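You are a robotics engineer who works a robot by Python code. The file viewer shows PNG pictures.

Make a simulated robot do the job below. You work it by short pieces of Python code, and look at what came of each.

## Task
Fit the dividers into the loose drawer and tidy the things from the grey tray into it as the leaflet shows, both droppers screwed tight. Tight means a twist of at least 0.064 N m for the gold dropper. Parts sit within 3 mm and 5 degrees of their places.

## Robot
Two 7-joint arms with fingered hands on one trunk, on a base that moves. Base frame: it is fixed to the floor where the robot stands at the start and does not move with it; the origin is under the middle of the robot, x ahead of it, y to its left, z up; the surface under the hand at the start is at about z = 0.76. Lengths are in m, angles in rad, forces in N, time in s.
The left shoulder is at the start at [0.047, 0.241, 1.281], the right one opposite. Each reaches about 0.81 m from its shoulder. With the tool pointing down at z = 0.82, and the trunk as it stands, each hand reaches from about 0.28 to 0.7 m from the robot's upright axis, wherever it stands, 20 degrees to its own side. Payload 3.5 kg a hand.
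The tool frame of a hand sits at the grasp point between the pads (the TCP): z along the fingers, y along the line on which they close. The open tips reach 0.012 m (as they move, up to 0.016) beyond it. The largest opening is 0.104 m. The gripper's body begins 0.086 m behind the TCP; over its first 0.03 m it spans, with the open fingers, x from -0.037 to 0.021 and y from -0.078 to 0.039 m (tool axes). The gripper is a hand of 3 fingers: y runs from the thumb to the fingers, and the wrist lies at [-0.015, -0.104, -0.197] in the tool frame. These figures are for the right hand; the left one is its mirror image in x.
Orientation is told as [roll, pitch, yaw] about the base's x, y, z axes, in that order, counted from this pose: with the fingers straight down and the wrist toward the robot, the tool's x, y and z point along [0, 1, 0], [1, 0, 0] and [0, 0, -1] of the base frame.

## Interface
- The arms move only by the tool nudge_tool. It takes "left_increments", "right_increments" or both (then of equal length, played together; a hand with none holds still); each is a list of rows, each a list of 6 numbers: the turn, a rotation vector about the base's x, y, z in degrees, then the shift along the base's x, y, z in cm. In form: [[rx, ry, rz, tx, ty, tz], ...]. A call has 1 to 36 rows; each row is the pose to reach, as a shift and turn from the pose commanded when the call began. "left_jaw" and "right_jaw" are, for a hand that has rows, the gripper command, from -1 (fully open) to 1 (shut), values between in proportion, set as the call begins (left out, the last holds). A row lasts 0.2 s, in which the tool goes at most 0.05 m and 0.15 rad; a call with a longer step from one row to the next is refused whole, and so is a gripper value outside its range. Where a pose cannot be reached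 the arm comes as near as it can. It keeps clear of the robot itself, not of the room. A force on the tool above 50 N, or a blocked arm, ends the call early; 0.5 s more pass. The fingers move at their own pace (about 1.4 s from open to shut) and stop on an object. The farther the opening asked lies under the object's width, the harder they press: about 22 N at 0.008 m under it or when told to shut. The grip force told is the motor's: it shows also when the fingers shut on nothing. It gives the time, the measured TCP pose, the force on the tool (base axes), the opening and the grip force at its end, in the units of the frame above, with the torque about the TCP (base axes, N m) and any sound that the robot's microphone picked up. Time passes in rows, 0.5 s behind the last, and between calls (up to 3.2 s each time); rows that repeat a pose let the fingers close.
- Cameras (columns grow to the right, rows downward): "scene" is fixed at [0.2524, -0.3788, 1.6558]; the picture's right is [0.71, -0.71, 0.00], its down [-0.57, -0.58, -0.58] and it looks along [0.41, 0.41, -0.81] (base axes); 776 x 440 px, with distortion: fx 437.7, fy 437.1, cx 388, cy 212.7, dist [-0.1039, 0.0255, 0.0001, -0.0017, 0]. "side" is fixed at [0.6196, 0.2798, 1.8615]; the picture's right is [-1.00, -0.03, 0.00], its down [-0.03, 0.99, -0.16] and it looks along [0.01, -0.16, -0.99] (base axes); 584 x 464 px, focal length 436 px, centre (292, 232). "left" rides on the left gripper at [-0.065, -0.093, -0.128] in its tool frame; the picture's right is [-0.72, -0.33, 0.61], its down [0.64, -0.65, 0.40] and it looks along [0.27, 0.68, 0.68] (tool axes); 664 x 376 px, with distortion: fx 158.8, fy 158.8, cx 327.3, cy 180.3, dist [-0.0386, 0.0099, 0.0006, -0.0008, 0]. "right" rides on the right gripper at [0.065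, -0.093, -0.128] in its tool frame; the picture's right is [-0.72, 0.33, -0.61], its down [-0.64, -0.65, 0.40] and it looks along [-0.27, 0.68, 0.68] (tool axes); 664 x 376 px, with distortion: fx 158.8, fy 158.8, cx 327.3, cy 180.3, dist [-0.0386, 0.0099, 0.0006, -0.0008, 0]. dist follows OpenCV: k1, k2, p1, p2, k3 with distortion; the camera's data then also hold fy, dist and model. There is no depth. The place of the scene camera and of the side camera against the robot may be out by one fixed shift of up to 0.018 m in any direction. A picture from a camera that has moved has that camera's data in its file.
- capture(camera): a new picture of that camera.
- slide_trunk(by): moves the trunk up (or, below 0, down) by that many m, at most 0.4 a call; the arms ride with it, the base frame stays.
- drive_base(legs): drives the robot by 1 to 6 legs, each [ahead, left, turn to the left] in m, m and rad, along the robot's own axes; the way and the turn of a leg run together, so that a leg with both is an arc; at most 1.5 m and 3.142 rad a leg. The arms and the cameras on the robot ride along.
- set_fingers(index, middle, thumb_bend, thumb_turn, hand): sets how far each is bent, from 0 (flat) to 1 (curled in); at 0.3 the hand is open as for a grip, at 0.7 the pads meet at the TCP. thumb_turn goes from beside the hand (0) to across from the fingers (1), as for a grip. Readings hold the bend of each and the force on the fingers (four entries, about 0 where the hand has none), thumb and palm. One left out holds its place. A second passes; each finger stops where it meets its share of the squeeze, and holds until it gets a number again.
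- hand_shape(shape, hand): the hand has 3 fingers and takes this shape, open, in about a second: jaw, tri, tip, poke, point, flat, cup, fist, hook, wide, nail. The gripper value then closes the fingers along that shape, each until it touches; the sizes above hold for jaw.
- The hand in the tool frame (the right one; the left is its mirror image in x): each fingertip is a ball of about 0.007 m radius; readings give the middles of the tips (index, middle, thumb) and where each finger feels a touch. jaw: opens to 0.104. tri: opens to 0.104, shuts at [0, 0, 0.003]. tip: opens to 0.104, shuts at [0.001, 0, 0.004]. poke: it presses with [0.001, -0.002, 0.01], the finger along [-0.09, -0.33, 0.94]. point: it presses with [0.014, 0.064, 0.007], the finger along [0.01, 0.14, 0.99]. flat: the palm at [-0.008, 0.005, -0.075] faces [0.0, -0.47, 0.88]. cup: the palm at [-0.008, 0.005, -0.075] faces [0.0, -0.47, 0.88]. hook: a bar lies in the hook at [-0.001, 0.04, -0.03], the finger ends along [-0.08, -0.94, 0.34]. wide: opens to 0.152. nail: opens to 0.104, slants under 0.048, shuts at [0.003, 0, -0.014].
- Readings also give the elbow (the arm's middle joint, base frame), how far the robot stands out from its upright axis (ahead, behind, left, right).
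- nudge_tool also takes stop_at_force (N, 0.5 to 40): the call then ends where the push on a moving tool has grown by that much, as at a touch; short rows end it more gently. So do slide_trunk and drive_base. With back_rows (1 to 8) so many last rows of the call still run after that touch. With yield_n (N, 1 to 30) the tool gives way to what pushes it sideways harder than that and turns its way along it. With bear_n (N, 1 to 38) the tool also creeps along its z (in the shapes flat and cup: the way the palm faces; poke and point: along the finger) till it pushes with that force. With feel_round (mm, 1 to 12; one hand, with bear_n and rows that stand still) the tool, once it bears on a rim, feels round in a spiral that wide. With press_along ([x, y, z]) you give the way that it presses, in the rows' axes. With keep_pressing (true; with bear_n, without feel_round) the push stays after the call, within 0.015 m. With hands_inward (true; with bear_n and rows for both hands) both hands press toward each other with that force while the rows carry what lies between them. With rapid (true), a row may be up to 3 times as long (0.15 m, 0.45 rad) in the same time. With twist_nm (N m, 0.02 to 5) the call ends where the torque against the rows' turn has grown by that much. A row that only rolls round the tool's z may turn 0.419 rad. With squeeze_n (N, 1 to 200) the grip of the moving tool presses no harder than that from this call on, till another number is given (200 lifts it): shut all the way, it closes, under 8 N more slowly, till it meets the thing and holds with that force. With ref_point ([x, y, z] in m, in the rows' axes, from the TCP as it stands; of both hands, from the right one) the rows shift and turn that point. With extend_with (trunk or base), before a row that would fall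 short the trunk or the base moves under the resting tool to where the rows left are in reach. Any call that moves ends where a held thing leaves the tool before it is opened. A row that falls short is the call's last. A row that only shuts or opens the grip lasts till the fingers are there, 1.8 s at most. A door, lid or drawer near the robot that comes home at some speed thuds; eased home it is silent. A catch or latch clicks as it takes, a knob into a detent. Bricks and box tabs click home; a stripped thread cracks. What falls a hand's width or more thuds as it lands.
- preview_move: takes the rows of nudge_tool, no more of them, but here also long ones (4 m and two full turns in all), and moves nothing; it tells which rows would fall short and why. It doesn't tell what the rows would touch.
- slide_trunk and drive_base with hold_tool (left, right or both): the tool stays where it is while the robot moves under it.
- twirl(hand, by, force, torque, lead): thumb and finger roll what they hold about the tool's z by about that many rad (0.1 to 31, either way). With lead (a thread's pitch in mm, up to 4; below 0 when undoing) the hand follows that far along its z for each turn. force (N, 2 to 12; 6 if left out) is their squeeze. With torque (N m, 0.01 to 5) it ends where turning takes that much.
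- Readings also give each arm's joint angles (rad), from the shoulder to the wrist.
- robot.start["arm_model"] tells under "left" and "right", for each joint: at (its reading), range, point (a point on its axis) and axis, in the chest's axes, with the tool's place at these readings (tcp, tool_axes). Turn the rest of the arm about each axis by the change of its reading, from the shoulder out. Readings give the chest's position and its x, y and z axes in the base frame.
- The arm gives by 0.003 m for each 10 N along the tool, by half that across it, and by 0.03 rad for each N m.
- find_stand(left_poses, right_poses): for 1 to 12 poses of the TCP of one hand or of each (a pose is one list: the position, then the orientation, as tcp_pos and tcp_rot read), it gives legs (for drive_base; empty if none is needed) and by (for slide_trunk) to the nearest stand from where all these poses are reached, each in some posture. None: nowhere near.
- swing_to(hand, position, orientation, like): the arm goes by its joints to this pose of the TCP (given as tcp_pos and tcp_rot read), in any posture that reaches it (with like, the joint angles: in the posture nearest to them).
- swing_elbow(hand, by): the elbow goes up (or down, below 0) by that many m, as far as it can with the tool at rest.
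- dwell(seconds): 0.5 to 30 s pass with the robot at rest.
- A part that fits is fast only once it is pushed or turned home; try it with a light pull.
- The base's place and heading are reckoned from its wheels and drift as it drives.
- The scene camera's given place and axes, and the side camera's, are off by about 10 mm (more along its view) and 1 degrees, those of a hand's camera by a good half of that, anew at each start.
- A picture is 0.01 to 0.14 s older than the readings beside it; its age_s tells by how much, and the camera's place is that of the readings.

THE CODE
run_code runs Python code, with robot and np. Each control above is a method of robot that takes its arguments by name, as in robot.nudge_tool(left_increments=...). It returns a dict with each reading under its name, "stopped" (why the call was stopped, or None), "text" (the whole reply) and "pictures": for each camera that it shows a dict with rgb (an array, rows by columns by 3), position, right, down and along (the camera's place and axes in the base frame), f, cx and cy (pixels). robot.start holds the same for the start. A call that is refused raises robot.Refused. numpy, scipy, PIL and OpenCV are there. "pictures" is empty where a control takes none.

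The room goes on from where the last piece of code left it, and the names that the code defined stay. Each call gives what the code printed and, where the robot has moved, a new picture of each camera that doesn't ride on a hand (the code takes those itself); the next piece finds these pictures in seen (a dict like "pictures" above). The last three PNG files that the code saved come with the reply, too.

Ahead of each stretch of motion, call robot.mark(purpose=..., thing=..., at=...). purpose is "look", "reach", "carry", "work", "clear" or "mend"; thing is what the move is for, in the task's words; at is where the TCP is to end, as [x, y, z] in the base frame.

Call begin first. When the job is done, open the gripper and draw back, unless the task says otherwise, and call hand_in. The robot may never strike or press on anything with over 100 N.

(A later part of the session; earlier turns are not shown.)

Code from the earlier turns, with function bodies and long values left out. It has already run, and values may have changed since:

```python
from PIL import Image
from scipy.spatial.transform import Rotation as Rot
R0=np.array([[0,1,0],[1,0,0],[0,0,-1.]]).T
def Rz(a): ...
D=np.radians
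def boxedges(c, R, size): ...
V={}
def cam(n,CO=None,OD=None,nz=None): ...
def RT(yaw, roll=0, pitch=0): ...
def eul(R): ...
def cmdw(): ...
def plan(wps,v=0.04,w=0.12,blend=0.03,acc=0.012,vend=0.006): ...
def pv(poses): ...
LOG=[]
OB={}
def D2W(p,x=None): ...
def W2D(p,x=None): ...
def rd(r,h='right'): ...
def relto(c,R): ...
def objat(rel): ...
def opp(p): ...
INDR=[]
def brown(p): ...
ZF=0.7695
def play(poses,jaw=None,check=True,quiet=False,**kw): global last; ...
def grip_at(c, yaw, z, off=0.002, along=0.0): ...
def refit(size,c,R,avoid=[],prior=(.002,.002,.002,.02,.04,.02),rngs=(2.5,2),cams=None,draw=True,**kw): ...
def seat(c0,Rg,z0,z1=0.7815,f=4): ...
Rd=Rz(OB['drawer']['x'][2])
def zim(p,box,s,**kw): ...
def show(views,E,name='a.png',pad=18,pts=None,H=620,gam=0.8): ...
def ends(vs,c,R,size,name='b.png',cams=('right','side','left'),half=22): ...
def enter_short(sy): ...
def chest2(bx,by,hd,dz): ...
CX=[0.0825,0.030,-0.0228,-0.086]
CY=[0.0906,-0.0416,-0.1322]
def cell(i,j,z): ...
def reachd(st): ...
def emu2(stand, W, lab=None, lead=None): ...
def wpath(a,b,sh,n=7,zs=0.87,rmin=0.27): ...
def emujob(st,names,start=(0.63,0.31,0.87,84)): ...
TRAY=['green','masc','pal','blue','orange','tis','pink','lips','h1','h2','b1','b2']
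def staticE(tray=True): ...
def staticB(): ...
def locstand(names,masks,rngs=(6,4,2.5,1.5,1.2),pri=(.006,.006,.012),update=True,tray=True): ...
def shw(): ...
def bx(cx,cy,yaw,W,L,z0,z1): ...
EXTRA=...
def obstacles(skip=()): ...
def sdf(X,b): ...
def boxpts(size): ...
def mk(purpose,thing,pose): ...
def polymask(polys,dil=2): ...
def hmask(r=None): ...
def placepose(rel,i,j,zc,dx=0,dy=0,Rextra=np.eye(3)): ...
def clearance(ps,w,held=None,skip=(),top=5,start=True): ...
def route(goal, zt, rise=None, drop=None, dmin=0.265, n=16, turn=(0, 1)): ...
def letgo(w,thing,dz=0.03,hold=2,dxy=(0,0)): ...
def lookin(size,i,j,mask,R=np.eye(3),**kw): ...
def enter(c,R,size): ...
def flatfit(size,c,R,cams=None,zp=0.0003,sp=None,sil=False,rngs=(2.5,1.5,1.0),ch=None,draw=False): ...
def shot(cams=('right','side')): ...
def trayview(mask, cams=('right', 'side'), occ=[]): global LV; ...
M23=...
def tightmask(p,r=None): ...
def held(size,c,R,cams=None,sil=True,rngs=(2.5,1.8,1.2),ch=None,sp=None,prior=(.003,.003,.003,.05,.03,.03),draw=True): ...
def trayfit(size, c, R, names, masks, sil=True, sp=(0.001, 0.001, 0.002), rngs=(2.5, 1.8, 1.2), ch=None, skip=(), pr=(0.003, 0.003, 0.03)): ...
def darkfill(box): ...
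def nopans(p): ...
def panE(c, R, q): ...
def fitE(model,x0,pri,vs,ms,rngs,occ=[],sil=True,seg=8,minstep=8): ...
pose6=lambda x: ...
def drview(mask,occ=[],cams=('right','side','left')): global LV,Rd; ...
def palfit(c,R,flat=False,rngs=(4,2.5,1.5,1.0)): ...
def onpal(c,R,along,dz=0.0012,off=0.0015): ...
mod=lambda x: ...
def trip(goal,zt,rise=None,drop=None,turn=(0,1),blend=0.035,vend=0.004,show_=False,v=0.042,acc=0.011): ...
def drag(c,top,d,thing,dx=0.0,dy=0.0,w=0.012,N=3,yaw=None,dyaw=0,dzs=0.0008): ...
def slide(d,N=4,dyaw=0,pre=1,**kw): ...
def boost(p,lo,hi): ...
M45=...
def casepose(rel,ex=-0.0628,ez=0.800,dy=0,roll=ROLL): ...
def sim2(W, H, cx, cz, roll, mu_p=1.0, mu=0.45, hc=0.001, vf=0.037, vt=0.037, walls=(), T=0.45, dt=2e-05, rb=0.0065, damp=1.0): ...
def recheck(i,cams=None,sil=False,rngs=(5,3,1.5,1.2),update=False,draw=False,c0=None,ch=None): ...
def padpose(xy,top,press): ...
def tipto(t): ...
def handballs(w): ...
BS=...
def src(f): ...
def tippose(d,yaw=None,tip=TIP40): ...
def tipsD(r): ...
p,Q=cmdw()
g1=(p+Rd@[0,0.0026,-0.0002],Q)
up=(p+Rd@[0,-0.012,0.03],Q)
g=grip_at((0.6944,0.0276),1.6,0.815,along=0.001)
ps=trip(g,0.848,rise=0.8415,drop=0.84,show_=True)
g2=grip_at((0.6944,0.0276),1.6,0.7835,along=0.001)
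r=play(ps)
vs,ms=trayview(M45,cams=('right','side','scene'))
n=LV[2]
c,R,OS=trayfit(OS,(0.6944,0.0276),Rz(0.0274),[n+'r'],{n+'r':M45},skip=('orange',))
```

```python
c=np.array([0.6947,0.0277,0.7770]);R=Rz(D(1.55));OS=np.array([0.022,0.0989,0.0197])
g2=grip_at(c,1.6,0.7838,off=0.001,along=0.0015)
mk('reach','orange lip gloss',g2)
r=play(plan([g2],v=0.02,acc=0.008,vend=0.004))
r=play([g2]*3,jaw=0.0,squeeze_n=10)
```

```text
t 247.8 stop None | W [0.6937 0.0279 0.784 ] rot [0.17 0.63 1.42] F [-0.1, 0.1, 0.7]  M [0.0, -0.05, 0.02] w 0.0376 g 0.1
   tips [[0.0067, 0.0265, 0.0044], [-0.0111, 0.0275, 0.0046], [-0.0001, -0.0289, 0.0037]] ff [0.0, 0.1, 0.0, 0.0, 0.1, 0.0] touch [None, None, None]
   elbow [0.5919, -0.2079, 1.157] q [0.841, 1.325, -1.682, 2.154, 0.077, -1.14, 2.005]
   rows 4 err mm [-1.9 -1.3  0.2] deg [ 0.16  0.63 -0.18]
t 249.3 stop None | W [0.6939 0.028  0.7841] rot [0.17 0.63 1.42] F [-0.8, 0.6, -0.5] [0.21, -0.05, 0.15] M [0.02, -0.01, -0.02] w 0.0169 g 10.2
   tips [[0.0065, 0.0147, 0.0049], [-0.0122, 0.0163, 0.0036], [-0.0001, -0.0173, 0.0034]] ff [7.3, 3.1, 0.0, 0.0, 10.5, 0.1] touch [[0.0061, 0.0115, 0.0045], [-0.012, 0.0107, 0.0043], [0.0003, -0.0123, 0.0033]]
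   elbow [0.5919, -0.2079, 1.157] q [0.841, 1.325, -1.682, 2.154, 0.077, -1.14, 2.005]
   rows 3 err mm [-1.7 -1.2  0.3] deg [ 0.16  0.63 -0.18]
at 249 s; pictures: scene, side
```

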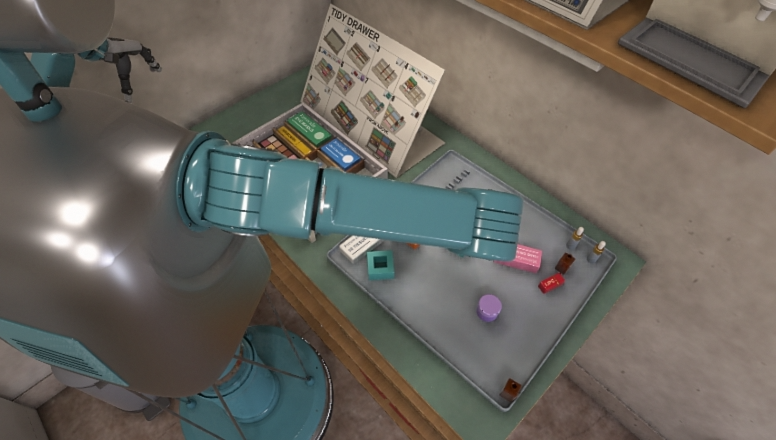

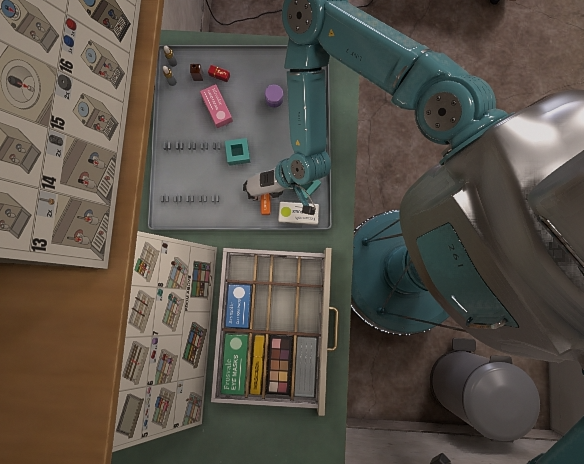

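```python
vs,ms=trayview(M23,cams=('right','side'));n=LV[2]
c,R,_=trayfit(OS,c,R,[n+'r',n+'side'],{n+'r':M23,n+'side':tightmask(vs['side'])},skip=('orange',),sp=(.0003,.0003,.0003))
show(vs,boxedges(c,R,OS))
TRAY.remove('orange')
rel=relto(c,R);print(rel[0],np.degrees(Rot.from_matrix(rel[1]@R0).as_euler('xyz')))
goal=placepose(rel,1,1,0.8175)
ps=trip(goal,0.85,rise=0.835,drop=0.843,show_=True,v=0.036,acc=0.01)
clearance(ps,0.02,held=(rel,OS))
```

```text
odo [0.38 1.28 1.74] sd [0.53 0.53 0.87] nz [ 2.1 -0.2  0.1 -0.4  0.6  0.1] [(189, 0.12)]
  c [694.7  27.4 776.9] yaw 2.07 size [22.  98.9 19.8] sd [ 0.8  0.3 21.2  0.3  0.3  0.3] {'v83_r': (8, 0.22), 'v83_side': (2, 0.23)}
[-0.0018 -0.001   0.0069] [ 0.      0.     -0.4703]
  dmin 0.262 rows 13 xmax 0.696 every row is in reach
[[696.  29. 793.   2.]
 [696.  29. 813.   2.]
 [696.  42. 837.   1.]
 [696.  75. 845.   1.]
 [696. 110. 848.   1.]
 [696. 144. 849.   0.]
 [696. 179. 850.  -0.]
 [695. 213. 851.  -1.]
 [695. 248. 851.  -1.]
 [695. 280. 848.  -2.]
 [695. 302. 840.  -2.]
 [695. 307. 828.  -2.]
 [695. 308. 824.  -2.]]
  clearance [('held/tray', 2.4, 1), ('hand/tray', 6.2, 1), ('hand/in9', 12.7, 13), ('held/in3', 12.9, 13), ('held/in0', 13.0, 13), ('hand/leaflet', 98.5, 13)]
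at 249 s; pictures: scene, side, a.png
```

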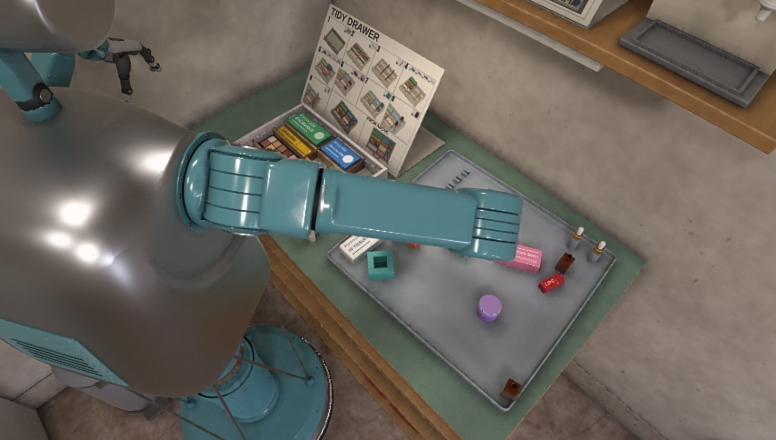

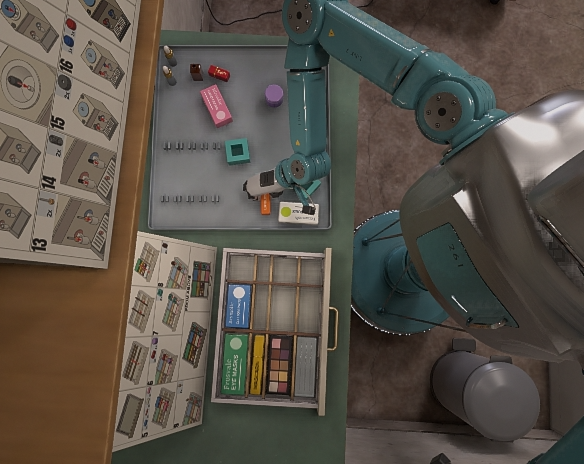

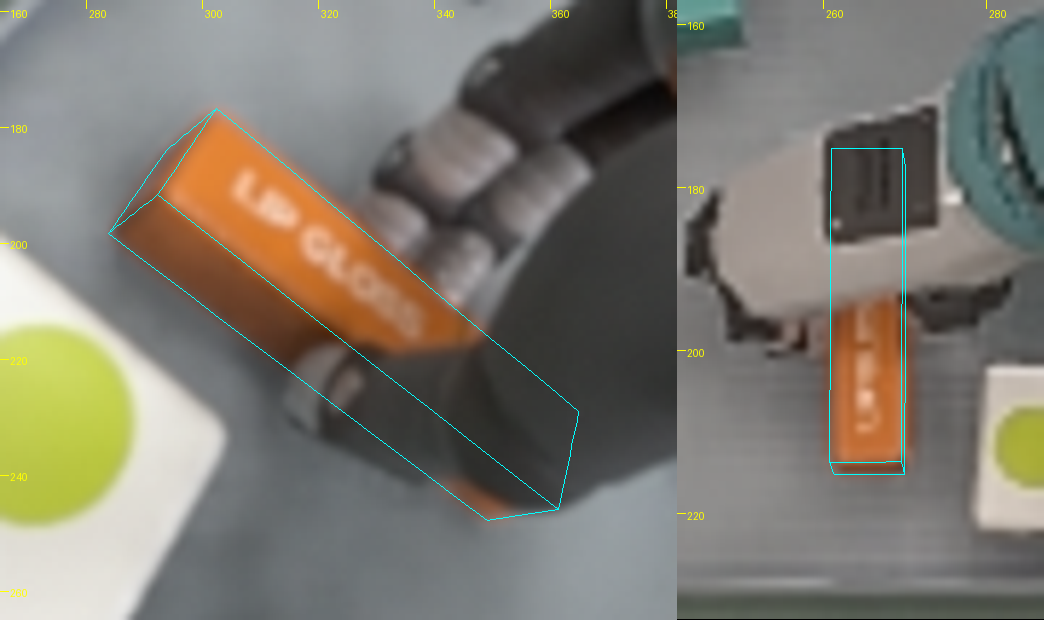

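```python
mk('carry','orange lip gloss',placepose(rel,1,1,0.8035))
r=play(ps)
vs,ms=drview(M23,occ=[objat(rel)+(OS,)])
c,R=held(OS,*objat(rel),sil=True)
```

```text
t 252.4 stop None | W [0.6958 0.3077 0.8251] rot [ 0.23  0.8  -1.79] F [0.6, 0.3, 0.3]  M [0.01, 0.0, -0.02] w 0.0174 g 10.2
   tips [[0.0066, 0.014, 0.0043], [-0.0109, 0.0159, 0.0039], [-0.001, -0.018, 0.0035]] ff [7.3, 2.8, 0.0, 0.1, 10.2, 0.0] touch [[0.0069, 0.0098, 0.0034], [-0.0114, 0.0107, 0.0043], [-0.0006, -0.0127, 0.0026]]
   elbow [0.6472, 0.025, 1.0818] q [1.115, 0.485, -1.555, 1.73, 0.438, -1.625, 1.922]
   rows 13 err mm [ 0.5 -0.1  0.7] deg [0.26 0.79 0.1 ]
  drawer moved mm [0.01 0.01] deg 0.01 cam noise [-0.1  0.2  0.1 -0.1  0.2  0.   0.5  1.1 -0.  -0.4  0.2 -0.5]
  fit {'right': (8, 0.12), 'side': (1, 0.39), 'left': (25, 0.06)} sd mm [1.1 0.4 1.5] deg [1.63 1.69 1.27]
  in drawer: c mm [ 29.3 -41.8 819. ] tilt x,y / yaw [-1.21  0.11  1.92] [22.  98.9 19.7]
at 252 s; pictures: scene, side, a.png
```

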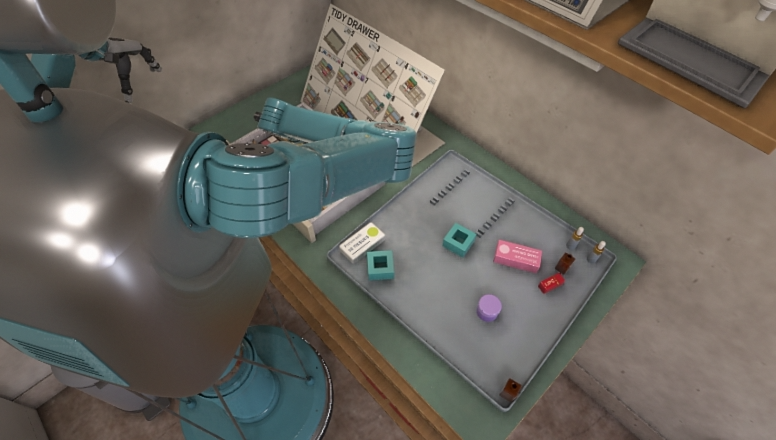

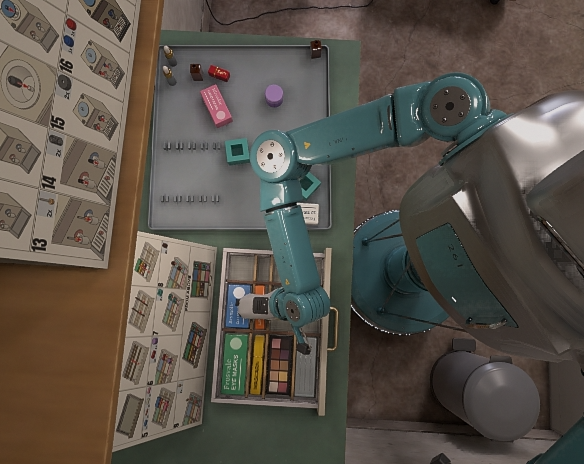

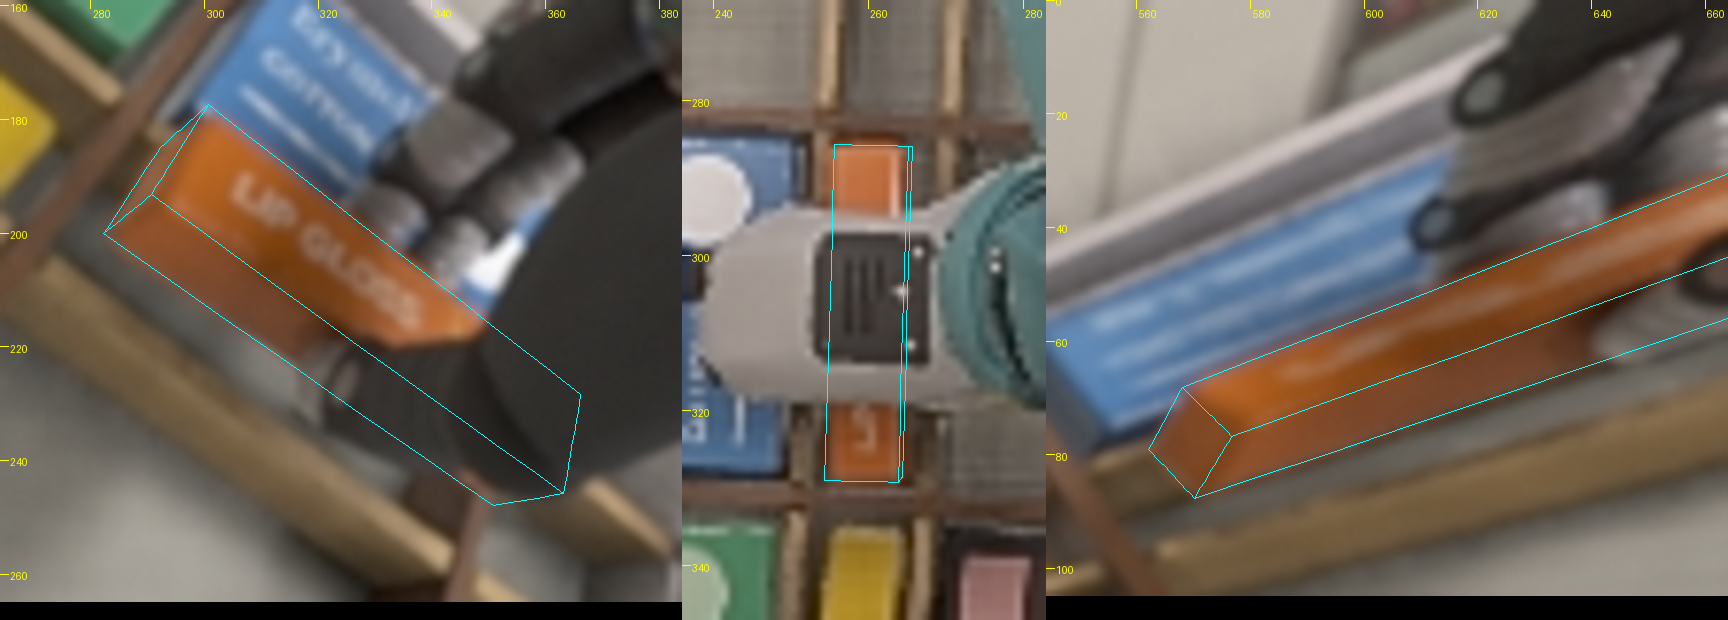

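```python
c=D2W(np.array([0.0298,-0.0418,0.8186]));R=Rd@Rz(D(0.8))
rel=relto(c,R)
goal=placepose(rel,1,1,0.8046,dx=0.0006)
print(goal[0]);ps=plan([goal],v=0.012,acc=0.005,vend=0.004)
clearance(ps,0.02,held=(rel,OS));clearance(ps,0.03)
mk('carry','orange lip gloss',goal)
r=play(ps);print(tipsD(r))
vs,ms=drview(M23,occ=[objat(rel)+(OS,)])
c,R=held(OS,*objat(rel),sil=True,prior=(.002,.002,.001,.02,.01,.02))
```

```text
[0.6962 0.308  0.8104]
  clearance [('hand/in9', 1.0, 3), ('hand/in1', 1.4, 3), ('hand/in0', 1.9, 3), ('held/in0', 5.2, 3), ('held/in3', 5.6, 3), ('hand/leaflet', 90.7, 3)]
  clearance [('hand/in9', -1.9, 3), ('hand/in1', 2.3, 3), ('hand/in0', 2.3, 3), ('hand/wall1', 38.6, 3), ('hand/in4', 39.9, 3), ('hand/leaflet', 88.5, 3)]
t 253.4 stop None | W [0.6953 0.3076 0.8098] rot [ 0.17  0.74 -2.53] F [0.4, -0.4, -0.2]  M [0.02, 0.0, 0.0] w 0.0176 g 9.4
   tips [[0.0056, 0.0155, 0.004], [-0.0109, 0.0159, 0.0039], [-0.0002, -0.0178, 0.0024]] ff [7.3, 2.6, 0.0, 0.0, 9.9, 0.0] touch [[0.0061, 0.0097, 0.0032], [-0.0109, 0.01, 0.0038], [-0.0001, -0.0128, 0.0029]]
   elbow [0.6414, 0.0276, 1.073] q [1.093, 0.471, -1.559, 1.688, 0.419, -1.6, 1.932]
   rows 3 err mm [-0.9 -0.4 -0.6] deg [0.21 0.74 0.16]
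[[ 46.5 -34.8 805.6]
 [ 46.6 -51.3 805.7]
 [ 13.2 -39.9 807.6]]
  drawer moved mm [0.01 0.03] deg -0.0 cam noise [-0.2  0.1 -0.2 -0.5  0.1 -0.8  0.5  1.2 -0.  -0.4  0.2 -0.5]
  fit {'right': (4, 0.02), 'side': (1, 0.62), 'left': (22, 0.09)} sd mm [0.8 0.3 0.8] deg [0.89 0.57 0.84]
  in drawer: c mm [ 31.4 -41.1 804.5] tilt x,y / yaw [-0.29 -0.02  0.26] [22.  98.9 19.7]
at 253 s; pictures: scene, side, a.png
```

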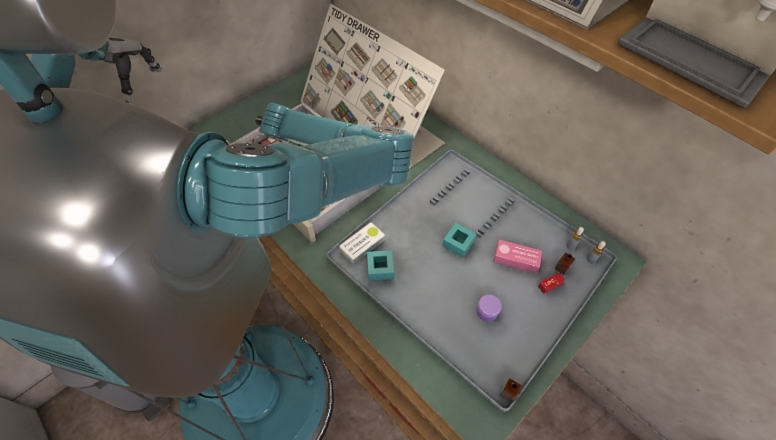

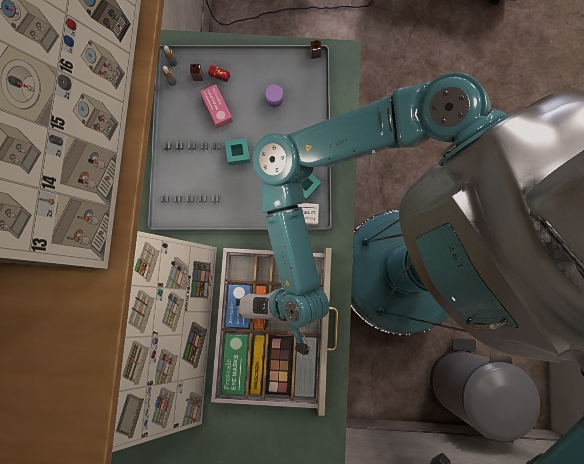

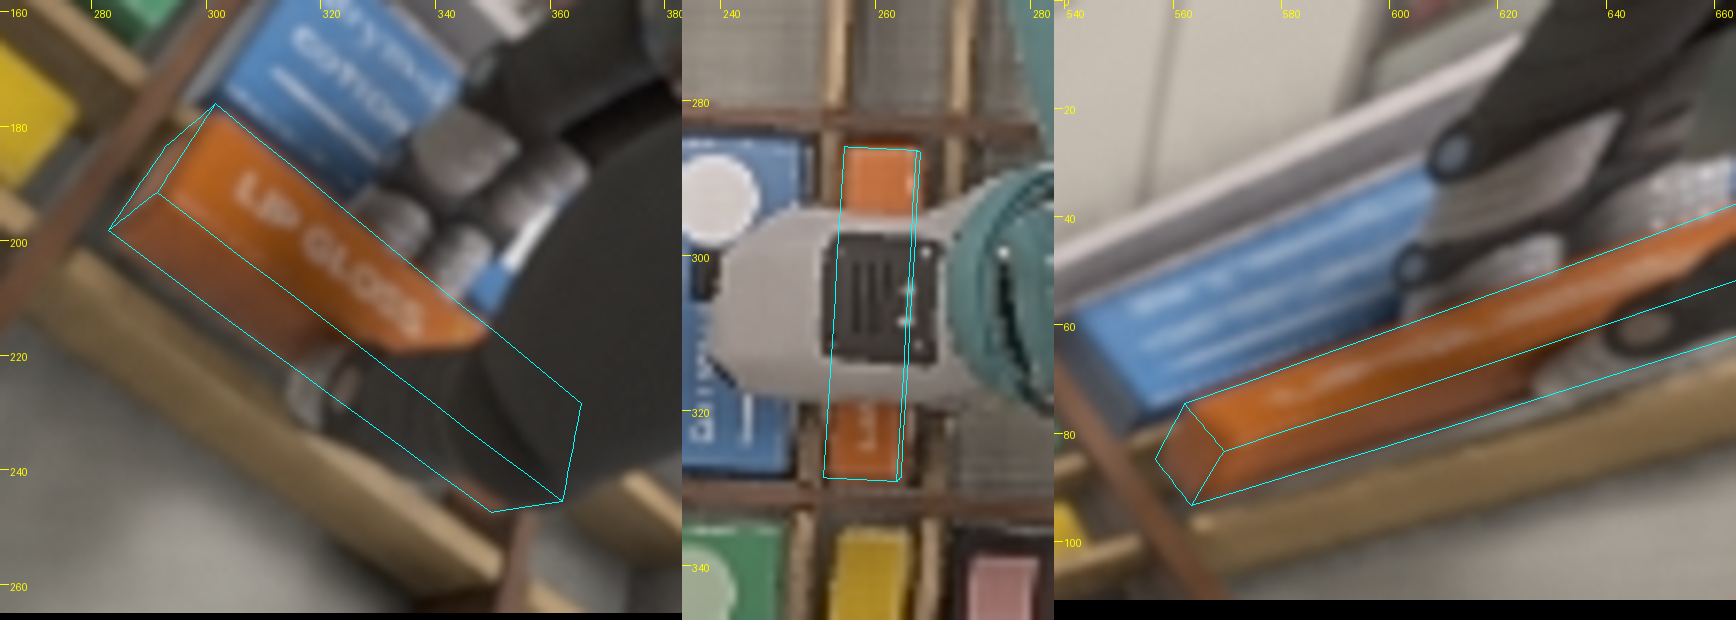

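```python
r=letgo(0.0255,'orange lip gloss',dz=0.03)
c=D2W(np.array([CX[1],CY[1],ZF+OS[2]/2]))
vs,ms=drview(M23,occ=[(c,Rd,OS)])
c,R=flatfit(OS,c,Rd,rngs=(4,2.5,1.5,1.0),draw=True,sil=True)
_=recheck(9,rngs=(2,1.5,1))
```

```text
t 255.5 stop None | W [0.6959 0.3075 0.8398] rot [ 0.23  0.74 -2.59] F [0.3, 0.6, -0.2]  M [0.0, -0.02, 0.0] w 0.0247 g 0.1
   tips [[0.006, 0.0191, 0.0043], [-0.01, 0.0202, 0.0035], [0.0, -0.0216, 0.0028]] ff [0.0, 0.0, 0.0, 0.0, 0.1, 0.1] touch [None, None, None]
   elbow [0.6478, 0.0267, 1.089] q [1.143, 0.494, -1.543, 1.766, 0.469, -1.665, 1.929]
   rows 5 err mm [-0.3 -0.5 -0.6] deg [0.26 0.73 0.1 ]
  drawer moved mm [-0.04 -0.01] deg -0.0 cam noise [ 0.7 -0.5 -0.1  0.3  0.5 -0.1  0.5  1.2 -0.1 -0.4  0.2 -0.5]
  fit {'right': (6, 0.47), 'side': (1, 0.53), 'left': (17, 0.08)} sd mm [0.3 0.7 0.3] deg [0.06 0.06 0.56]
  in drawer: c mm [ 32.4 -40.4 779.4] tilt x,y / yaw [ 0.   -0.    0.13] [22.  98.9 19.7]
  fit {'right': (14, 0.08), 'side': (9, 0.37), 'left': (34, 0.09)} sd mm [0.3 0.2 0.3] deg [0.06 0.06 0.39]
  in drawer: c mm [ 83.7 -42.1 785.8] tilt x,y / yaw [0.01 0.01 0.77] [53.4 99.6 32.1]
at 256 s; pictures: scene, side, a.png
```

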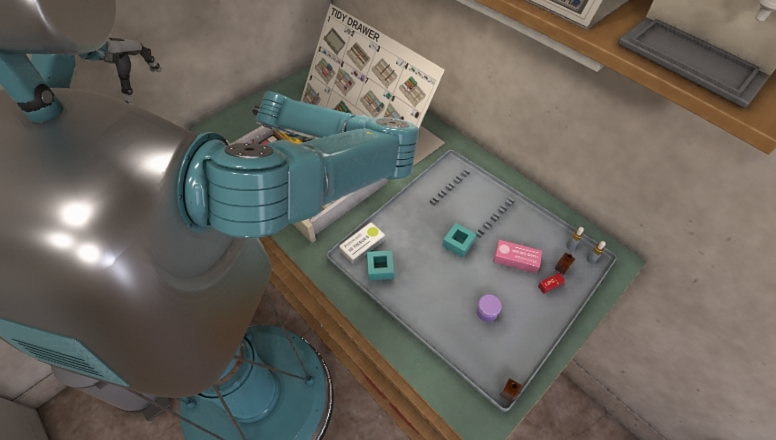

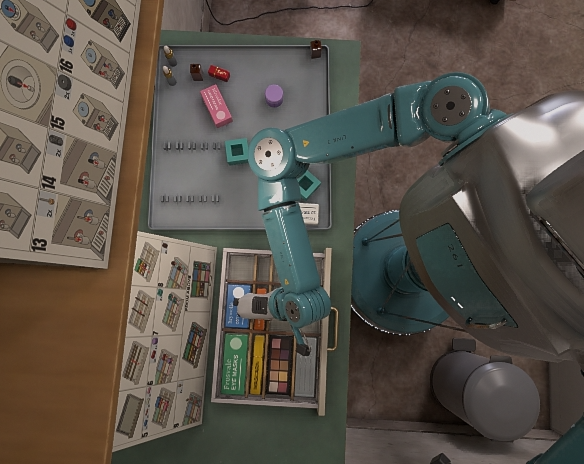

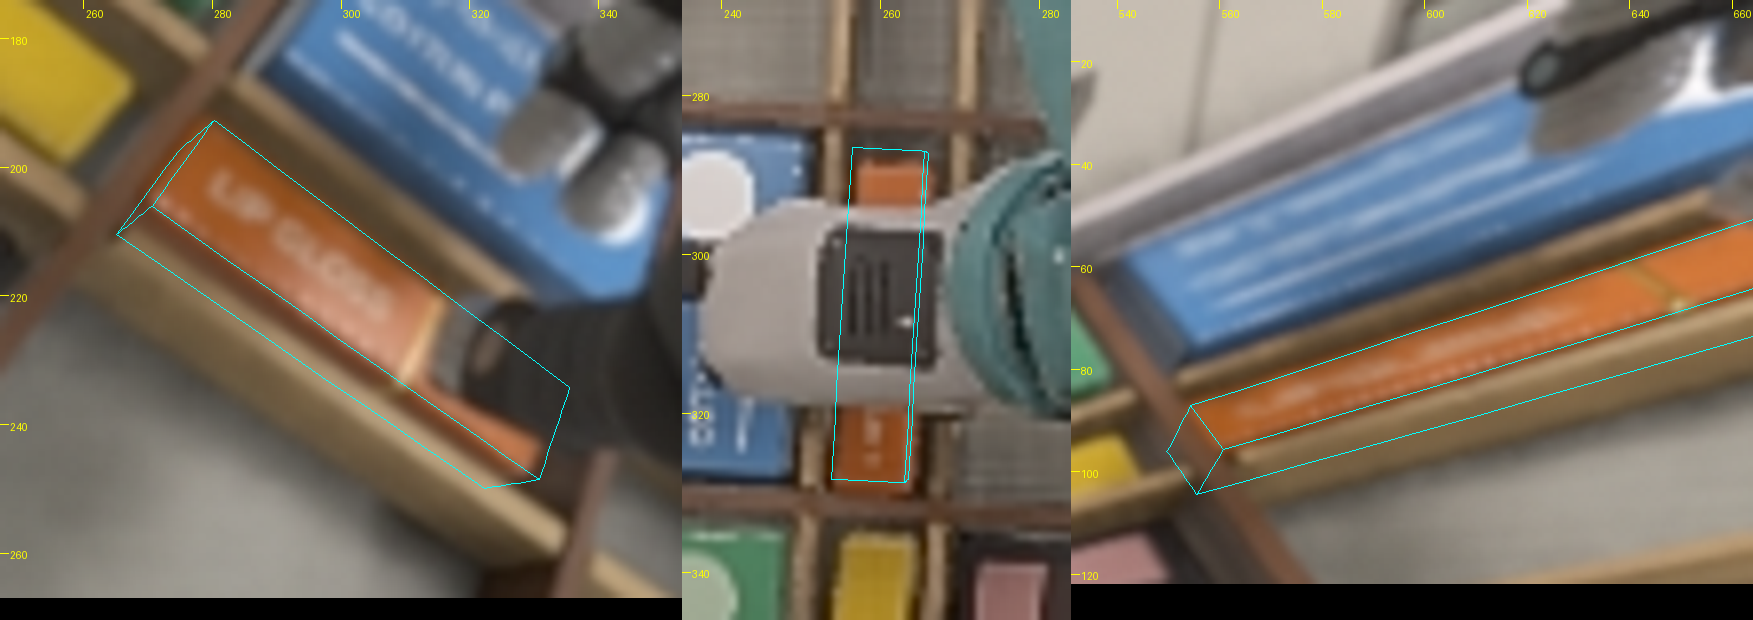

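```python
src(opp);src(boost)
c0=D2W(np.array([0.032,-0.0365,ZF+OS[2]/2]))
def orch(p):
    q=dict(p);a=p['rgb'].astype(float);g=np.clip((a[...,0]-a[...,1])*2.2,0,255);q['rgb']=np.repeat(g[...,None],3,2).astype(np.uint8);return q
c,R=flatfit(OS,c0,Rd,rngs=(2.5,1.5,1.0),draw=True,sil=False)
```

```text
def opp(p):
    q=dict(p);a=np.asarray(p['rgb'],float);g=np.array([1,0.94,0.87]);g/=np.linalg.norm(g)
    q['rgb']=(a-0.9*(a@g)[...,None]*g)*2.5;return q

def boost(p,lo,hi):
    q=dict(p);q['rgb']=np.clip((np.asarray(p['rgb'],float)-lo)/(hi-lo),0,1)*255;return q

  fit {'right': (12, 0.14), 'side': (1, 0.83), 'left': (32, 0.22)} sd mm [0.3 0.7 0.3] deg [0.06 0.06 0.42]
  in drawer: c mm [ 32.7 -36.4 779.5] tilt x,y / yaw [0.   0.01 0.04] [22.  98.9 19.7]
at 256 s; pictures: a.png
```

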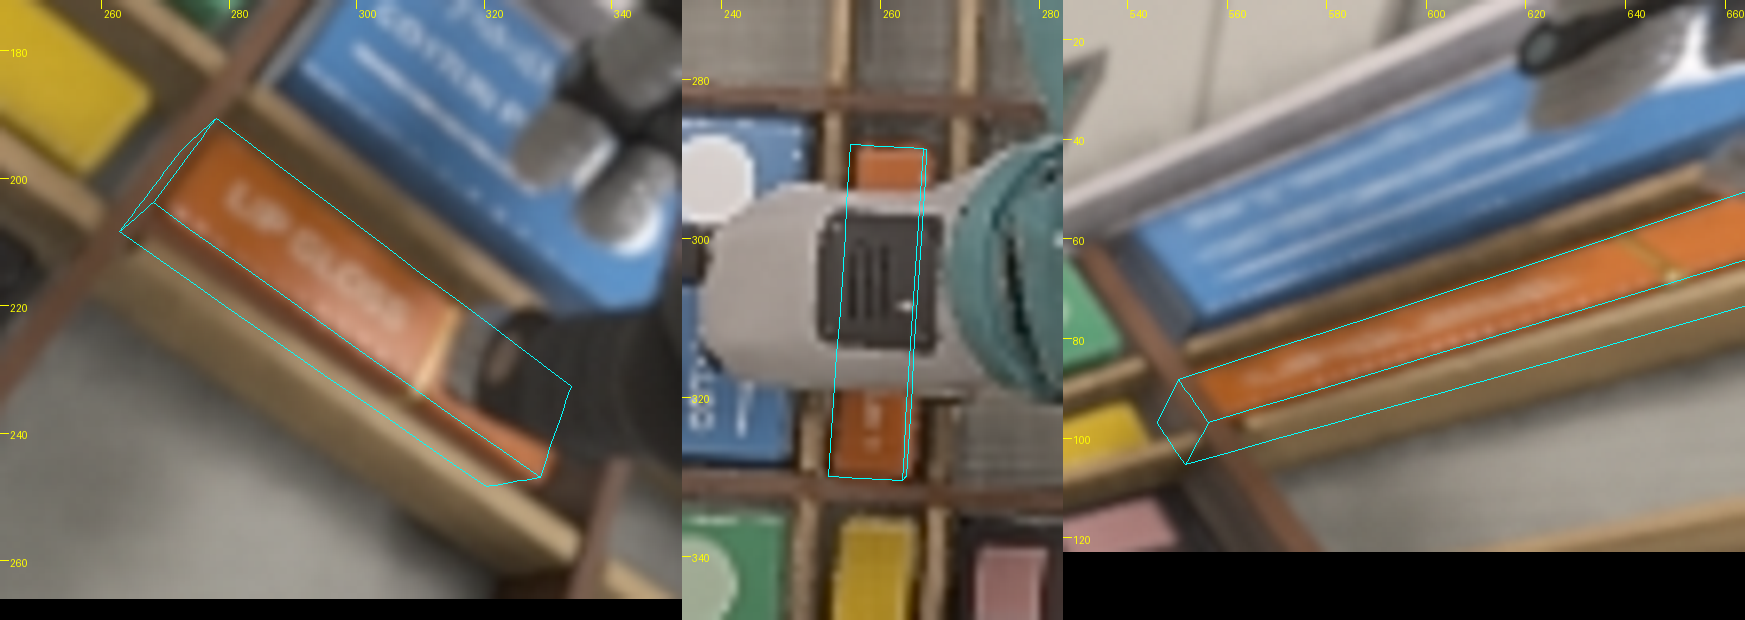

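```python
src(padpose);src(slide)
for g_,m_,r_ in LOG:
    e=eul(m_[1])
    if abs(e[1])>8 or (150<r_['t']<232 and max(r_['right_finger forces'][:2])>0.4 and r_['right_grasp_force']<5):
        T=np.array([W2D(m_[0]+m_[1]@np.array(t)) for t in r_['right_fingertips']])*1000
        print(r_['t'],'tcpD',(W2D(m_[0])*1000).round(1),'rot',e.round(0),'F',r_['right_wrist_force'],'ff',r_['right_finger forces'][:2],'idx',T[0].round(1),'mid',T[1].round(1),'tool',np.array(r_['right_fingertips'][1])*1000)
```

```text
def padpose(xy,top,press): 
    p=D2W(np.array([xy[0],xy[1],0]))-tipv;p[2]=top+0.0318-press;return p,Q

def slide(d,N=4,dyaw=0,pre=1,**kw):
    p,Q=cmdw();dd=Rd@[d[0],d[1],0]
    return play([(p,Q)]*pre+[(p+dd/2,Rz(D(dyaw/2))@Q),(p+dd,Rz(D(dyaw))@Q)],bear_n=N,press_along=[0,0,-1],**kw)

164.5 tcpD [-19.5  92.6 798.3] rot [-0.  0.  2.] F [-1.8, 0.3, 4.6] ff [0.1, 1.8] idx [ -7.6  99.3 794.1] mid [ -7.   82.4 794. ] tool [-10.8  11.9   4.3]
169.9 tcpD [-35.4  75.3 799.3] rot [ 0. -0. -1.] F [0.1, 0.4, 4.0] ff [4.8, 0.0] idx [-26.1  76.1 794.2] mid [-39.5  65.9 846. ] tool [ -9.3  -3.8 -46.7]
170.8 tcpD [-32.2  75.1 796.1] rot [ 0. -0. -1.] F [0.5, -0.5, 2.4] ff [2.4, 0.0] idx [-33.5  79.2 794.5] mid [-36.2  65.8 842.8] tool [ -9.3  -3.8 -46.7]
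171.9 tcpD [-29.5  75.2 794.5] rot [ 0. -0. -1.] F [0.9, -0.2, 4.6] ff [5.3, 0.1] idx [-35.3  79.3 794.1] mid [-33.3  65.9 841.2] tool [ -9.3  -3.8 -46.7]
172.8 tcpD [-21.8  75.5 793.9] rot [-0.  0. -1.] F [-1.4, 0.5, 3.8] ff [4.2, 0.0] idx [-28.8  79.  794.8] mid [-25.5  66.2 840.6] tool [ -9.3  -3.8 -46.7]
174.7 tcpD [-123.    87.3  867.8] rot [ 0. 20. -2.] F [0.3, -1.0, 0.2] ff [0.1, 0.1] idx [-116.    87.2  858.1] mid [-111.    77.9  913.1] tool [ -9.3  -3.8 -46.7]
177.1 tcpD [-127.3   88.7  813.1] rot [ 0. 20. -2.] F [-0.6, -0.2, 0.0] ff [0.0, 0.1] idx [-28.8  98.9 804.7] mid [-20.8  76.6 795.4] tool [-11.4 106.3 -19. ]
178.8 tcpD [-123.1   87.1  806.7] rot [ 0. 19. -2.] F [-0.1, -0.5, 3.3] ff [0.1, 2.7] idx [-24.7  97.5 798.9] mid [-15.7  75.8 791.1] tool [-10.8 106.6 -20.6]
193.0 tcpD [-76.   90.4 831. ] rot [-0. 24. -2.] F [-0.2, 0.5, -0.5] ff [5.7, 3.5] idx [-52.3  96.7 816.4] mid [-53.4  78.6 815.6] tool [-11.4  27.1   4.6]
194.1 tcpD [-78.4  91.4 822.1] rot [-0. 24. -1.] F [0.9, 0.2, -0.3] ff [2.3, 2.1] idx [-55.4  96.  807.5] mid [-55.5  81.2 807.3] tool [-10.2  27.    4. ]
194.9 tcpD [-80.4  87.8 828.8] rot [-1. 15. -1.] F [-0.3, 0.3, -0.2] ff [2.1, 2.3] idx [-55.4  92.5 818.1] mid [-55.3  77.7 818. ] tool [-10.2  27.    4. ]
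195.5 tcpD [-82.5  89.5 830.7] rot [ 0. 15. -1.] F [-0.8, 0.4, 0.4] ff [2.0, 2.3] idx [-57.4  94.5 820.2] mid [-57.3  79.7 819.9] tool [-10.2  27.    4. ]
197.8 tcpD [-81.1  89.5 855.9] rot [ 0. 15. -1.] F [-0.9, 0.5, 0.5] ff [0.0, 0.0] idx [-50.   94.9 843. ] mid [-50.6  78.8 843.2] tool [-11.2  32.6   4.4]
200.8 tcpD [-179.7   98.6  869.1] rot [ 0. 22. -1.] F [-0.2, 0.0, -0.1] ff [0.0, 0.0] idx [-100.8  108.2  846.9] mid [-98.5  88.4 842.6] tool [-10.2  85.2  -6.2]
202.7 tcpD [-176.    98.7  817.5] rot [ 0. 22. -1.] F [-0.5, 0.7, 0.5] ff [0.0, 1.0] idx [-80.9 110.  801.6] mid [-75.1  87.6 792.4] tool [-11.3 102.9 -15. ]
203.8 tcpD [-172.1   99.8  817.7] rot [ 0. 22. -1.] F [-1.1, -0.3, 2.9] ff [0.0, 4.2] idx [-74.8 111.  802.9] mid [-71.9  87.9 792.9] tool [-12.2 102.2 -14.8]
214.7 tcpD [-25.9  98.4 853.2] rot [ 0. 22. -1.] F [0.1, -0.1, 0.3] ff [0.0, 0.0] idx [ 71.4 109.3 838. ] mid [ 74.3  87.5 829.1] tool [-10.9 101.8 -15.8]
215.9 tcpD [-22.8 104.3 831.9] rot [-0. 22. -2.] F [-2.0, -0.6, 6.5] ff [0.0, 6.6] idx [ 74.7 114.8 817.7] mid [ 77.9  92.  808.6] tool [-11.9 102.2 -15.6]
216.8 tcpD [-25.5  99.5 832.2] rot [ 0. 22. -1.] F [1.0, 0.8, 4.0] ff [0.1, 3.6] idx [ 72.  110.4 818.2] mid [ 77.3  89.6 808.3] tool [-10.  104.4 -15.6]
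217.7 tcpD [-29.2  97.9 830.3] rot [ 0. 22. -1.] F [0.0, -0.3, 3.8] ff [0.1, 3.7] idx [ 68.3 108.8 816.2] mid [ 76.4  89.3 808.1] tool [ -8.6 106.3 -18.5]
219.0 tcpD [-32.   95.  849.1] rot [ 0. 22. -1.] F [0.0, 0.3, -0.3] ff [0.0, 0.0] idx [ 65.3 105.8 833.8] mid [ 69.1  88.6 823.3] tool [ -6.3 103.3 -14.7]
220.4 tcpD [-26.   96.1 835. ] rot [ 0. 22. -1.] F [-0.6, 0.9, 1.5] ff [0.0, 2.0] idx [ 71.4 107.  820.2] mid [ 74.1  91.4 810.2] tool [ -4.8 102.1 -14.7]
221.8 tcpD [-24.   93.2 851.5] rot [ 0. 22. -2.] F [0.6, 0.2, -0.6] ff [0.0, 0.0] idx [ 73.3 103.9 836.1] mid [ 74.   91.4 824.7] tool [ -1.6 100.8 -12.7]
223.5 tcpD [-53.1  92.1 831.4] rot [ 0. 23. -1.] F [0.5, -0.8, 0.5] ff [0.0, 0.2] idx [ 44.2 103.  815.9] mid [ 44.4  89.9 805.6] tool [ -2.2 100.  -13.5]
at 256 s; pictures: none, as the robot has not moved
```

```python
enter(c,R,OS)
print([(i,(np.array(q[0])*1000).round(1),(np.array(q[2])*1000).round(1)) for i,q in enumerate(INDR)][5:])
TH=np.array([0,-0.084,-0.013])
def thumbpose(d,yaw,pitch,th=None):
    Q=RT(yaw,0,pitch);return D2W(np.array(d))-Q@(TH if th is None else th),Q
for yaw,pit in[(72,-7),(80,-7)]:
    gh=thumbpose([0.032,-0.038,0.789+0.007+0.04],yaw,pit);gl=thumbpose([0.032,-0.038,0.789+0.007],yaw,pit)
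    print(yaw,gh[0].round(4),'fingers',(W2D(gl[0]+gl[1]@[0,0.084,-0.013])*1000).round(1))
    ps=plan([gh],v=0.04,w=0.135,acc=0.012,vend=0.008);print(len(ps),pv(ps+plan([gl])[-1:]))
    clearance(ps,0.104)
```

```text
[(5, array([ 80.9,  91.7, 786.3]), array([ 53.1, 134.4,  33.5])), (6, array([ 29.6,  90.8, 779.6]), array([ 22.6, 133.6,  20.2])), (7, array([-22.6,  91. , 777.6]), array([ 52.4, 134. ,  16. ])), (8, array([-84.7,  91.5, 778.5]), array([ 45. , 133.5,  18. ])), (9, array([ 82.7, -41.8, 785.9]), array([53.4, 99.6, 32.1])), (10, array([ 32.7, -36.4, 779.5]), array([22. , 98.9, 19.7]))]
72 [0.7226 0.3905 0.8333] fingers [ 79.6 121.8 816.5]
13 every row is in reach
  clearance [('hand/wall1', 16.4, 6), ('hand/in9', 17.2, 13), ('hand/in0', 17.4, 13), ('hand/in1', 19.8, 10), ('hand/in10', 23.4, 13), ('hand/leaflet', 67.6, 5)]
80 [0.7111 0.3934 0.8333] fingers [ 56.9 126.9 816.5]
14 every row is in reach
  clearance [('hand/in0', 18.5, 14), ('hand/in1', 19.3, 11), ('hand/wall1', 19.4, 4), ('hand/in9', 19.6, 14), ('hand/in10', 23.4, 14), ('hand/leaflet', 71.1, 4)]
at 256 s; pictures: scene, side
```

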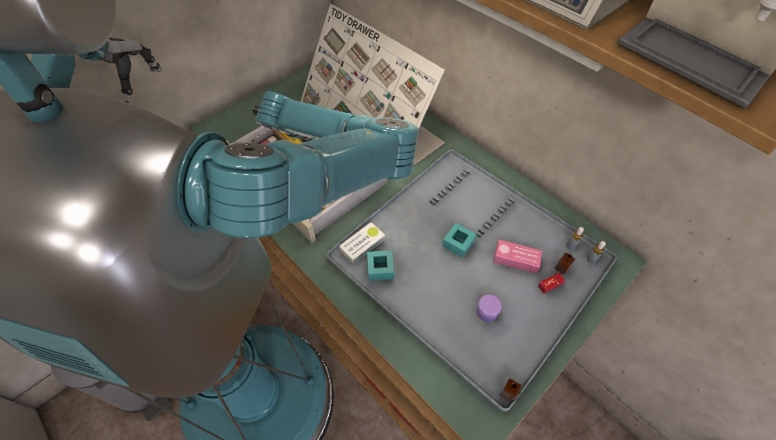

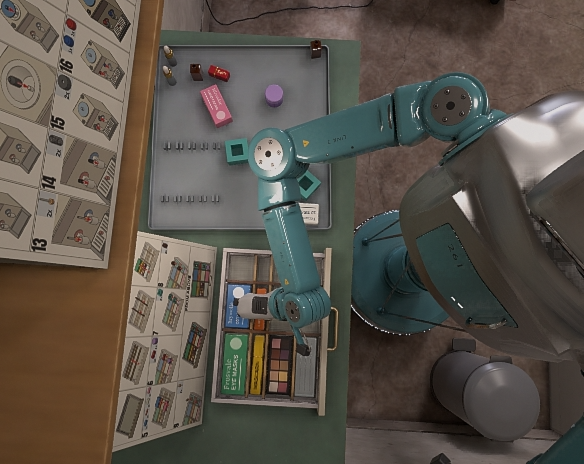

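```python
gh=thumbpose([0.032,-0.038,0.789+0.007+0.045],76,-7)
ps=plan([gh],v=0.04,w=0.135,acc=0.012,vend=0.008);clearance(ps,0.104)
mk('mend','orange lip gloss',gh)
r=play(ps,jaw=0.104)
r=robot.hand_shape(shape='wide',hand='right');last=r;rd(r);print(tipsD(r))
n=shot(('right','side','left'))
a=[np.array(Image.fromarray(np.asarray(cam(n+k)['rgb'],np.uint8)).resize((1328,752),Image.LANCZOS)) for k in 'rl']
Image.fromarray(np.vstack(a)).save('b.png')
```

```text
clearance [('hand/wall1', 19.1, 4), ('hand/in9', 21.8, 13), ('hand/in0', 22.6, 13), ('hand/in1', 23.6, 10), ('hand/in5', 26.8, 5), ('hand/leaflet', 70.3, 4)]
t 258.7 stop None | W [0.7167 0.3919 0.8381] rot [ 0.17 -6.36 76.02] F [0.6, 0.1, -1.3]  M [0.01, 0.0, 0.0] w 0.0977 g 0.1
   tips [[0.0064, 0.0569, 0.0025], [-0.011, 0.0589, 0.0045], [0.0004, -0.0593, 0.0017]] ff [0.0, 0.1, 0.1, 0.0, 0.0, 0.1] touch [None, None, None]
   elbow [0.676, 0.0245, 1.1602] q [1.449, 0.55, -1.939, 1.482, 0.902, -0.379, 0.658]
   rows 13 err mm [-0.2 -0.3 -0.2] deg [-0.58  0.32  0.04]
t 259.7 stop None | W [0.7165 0.3916 0.838 ] rot [ 0.11 -6.36 75.9 ] F [0.7, 0.6, 0.1]  M [0.02, 0.03, -0.02] w 0.1512 g 0.1
   tips [[0.0055, 0.0826, -0.0139], [-0.0115, 0.0816, -0.0127], [-0.0001, -0.0837, -0.0142]] ff [0.0, 0.0, 0.0, 0.1, 0.1, 0.0] touch [None, None, None]
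   elbow [0.676, 0.0245, 1.1602] q [1.449, 0.552, -1.937, 1.484, 0.901, -0.379, 0.66]
[[ 62.4 124.1 861. ]
 [ 78.8 119.6 859.6]
 [ 31.6 -38.4 842.8]]
at 260 s; pictures: scene, side, b.png
```

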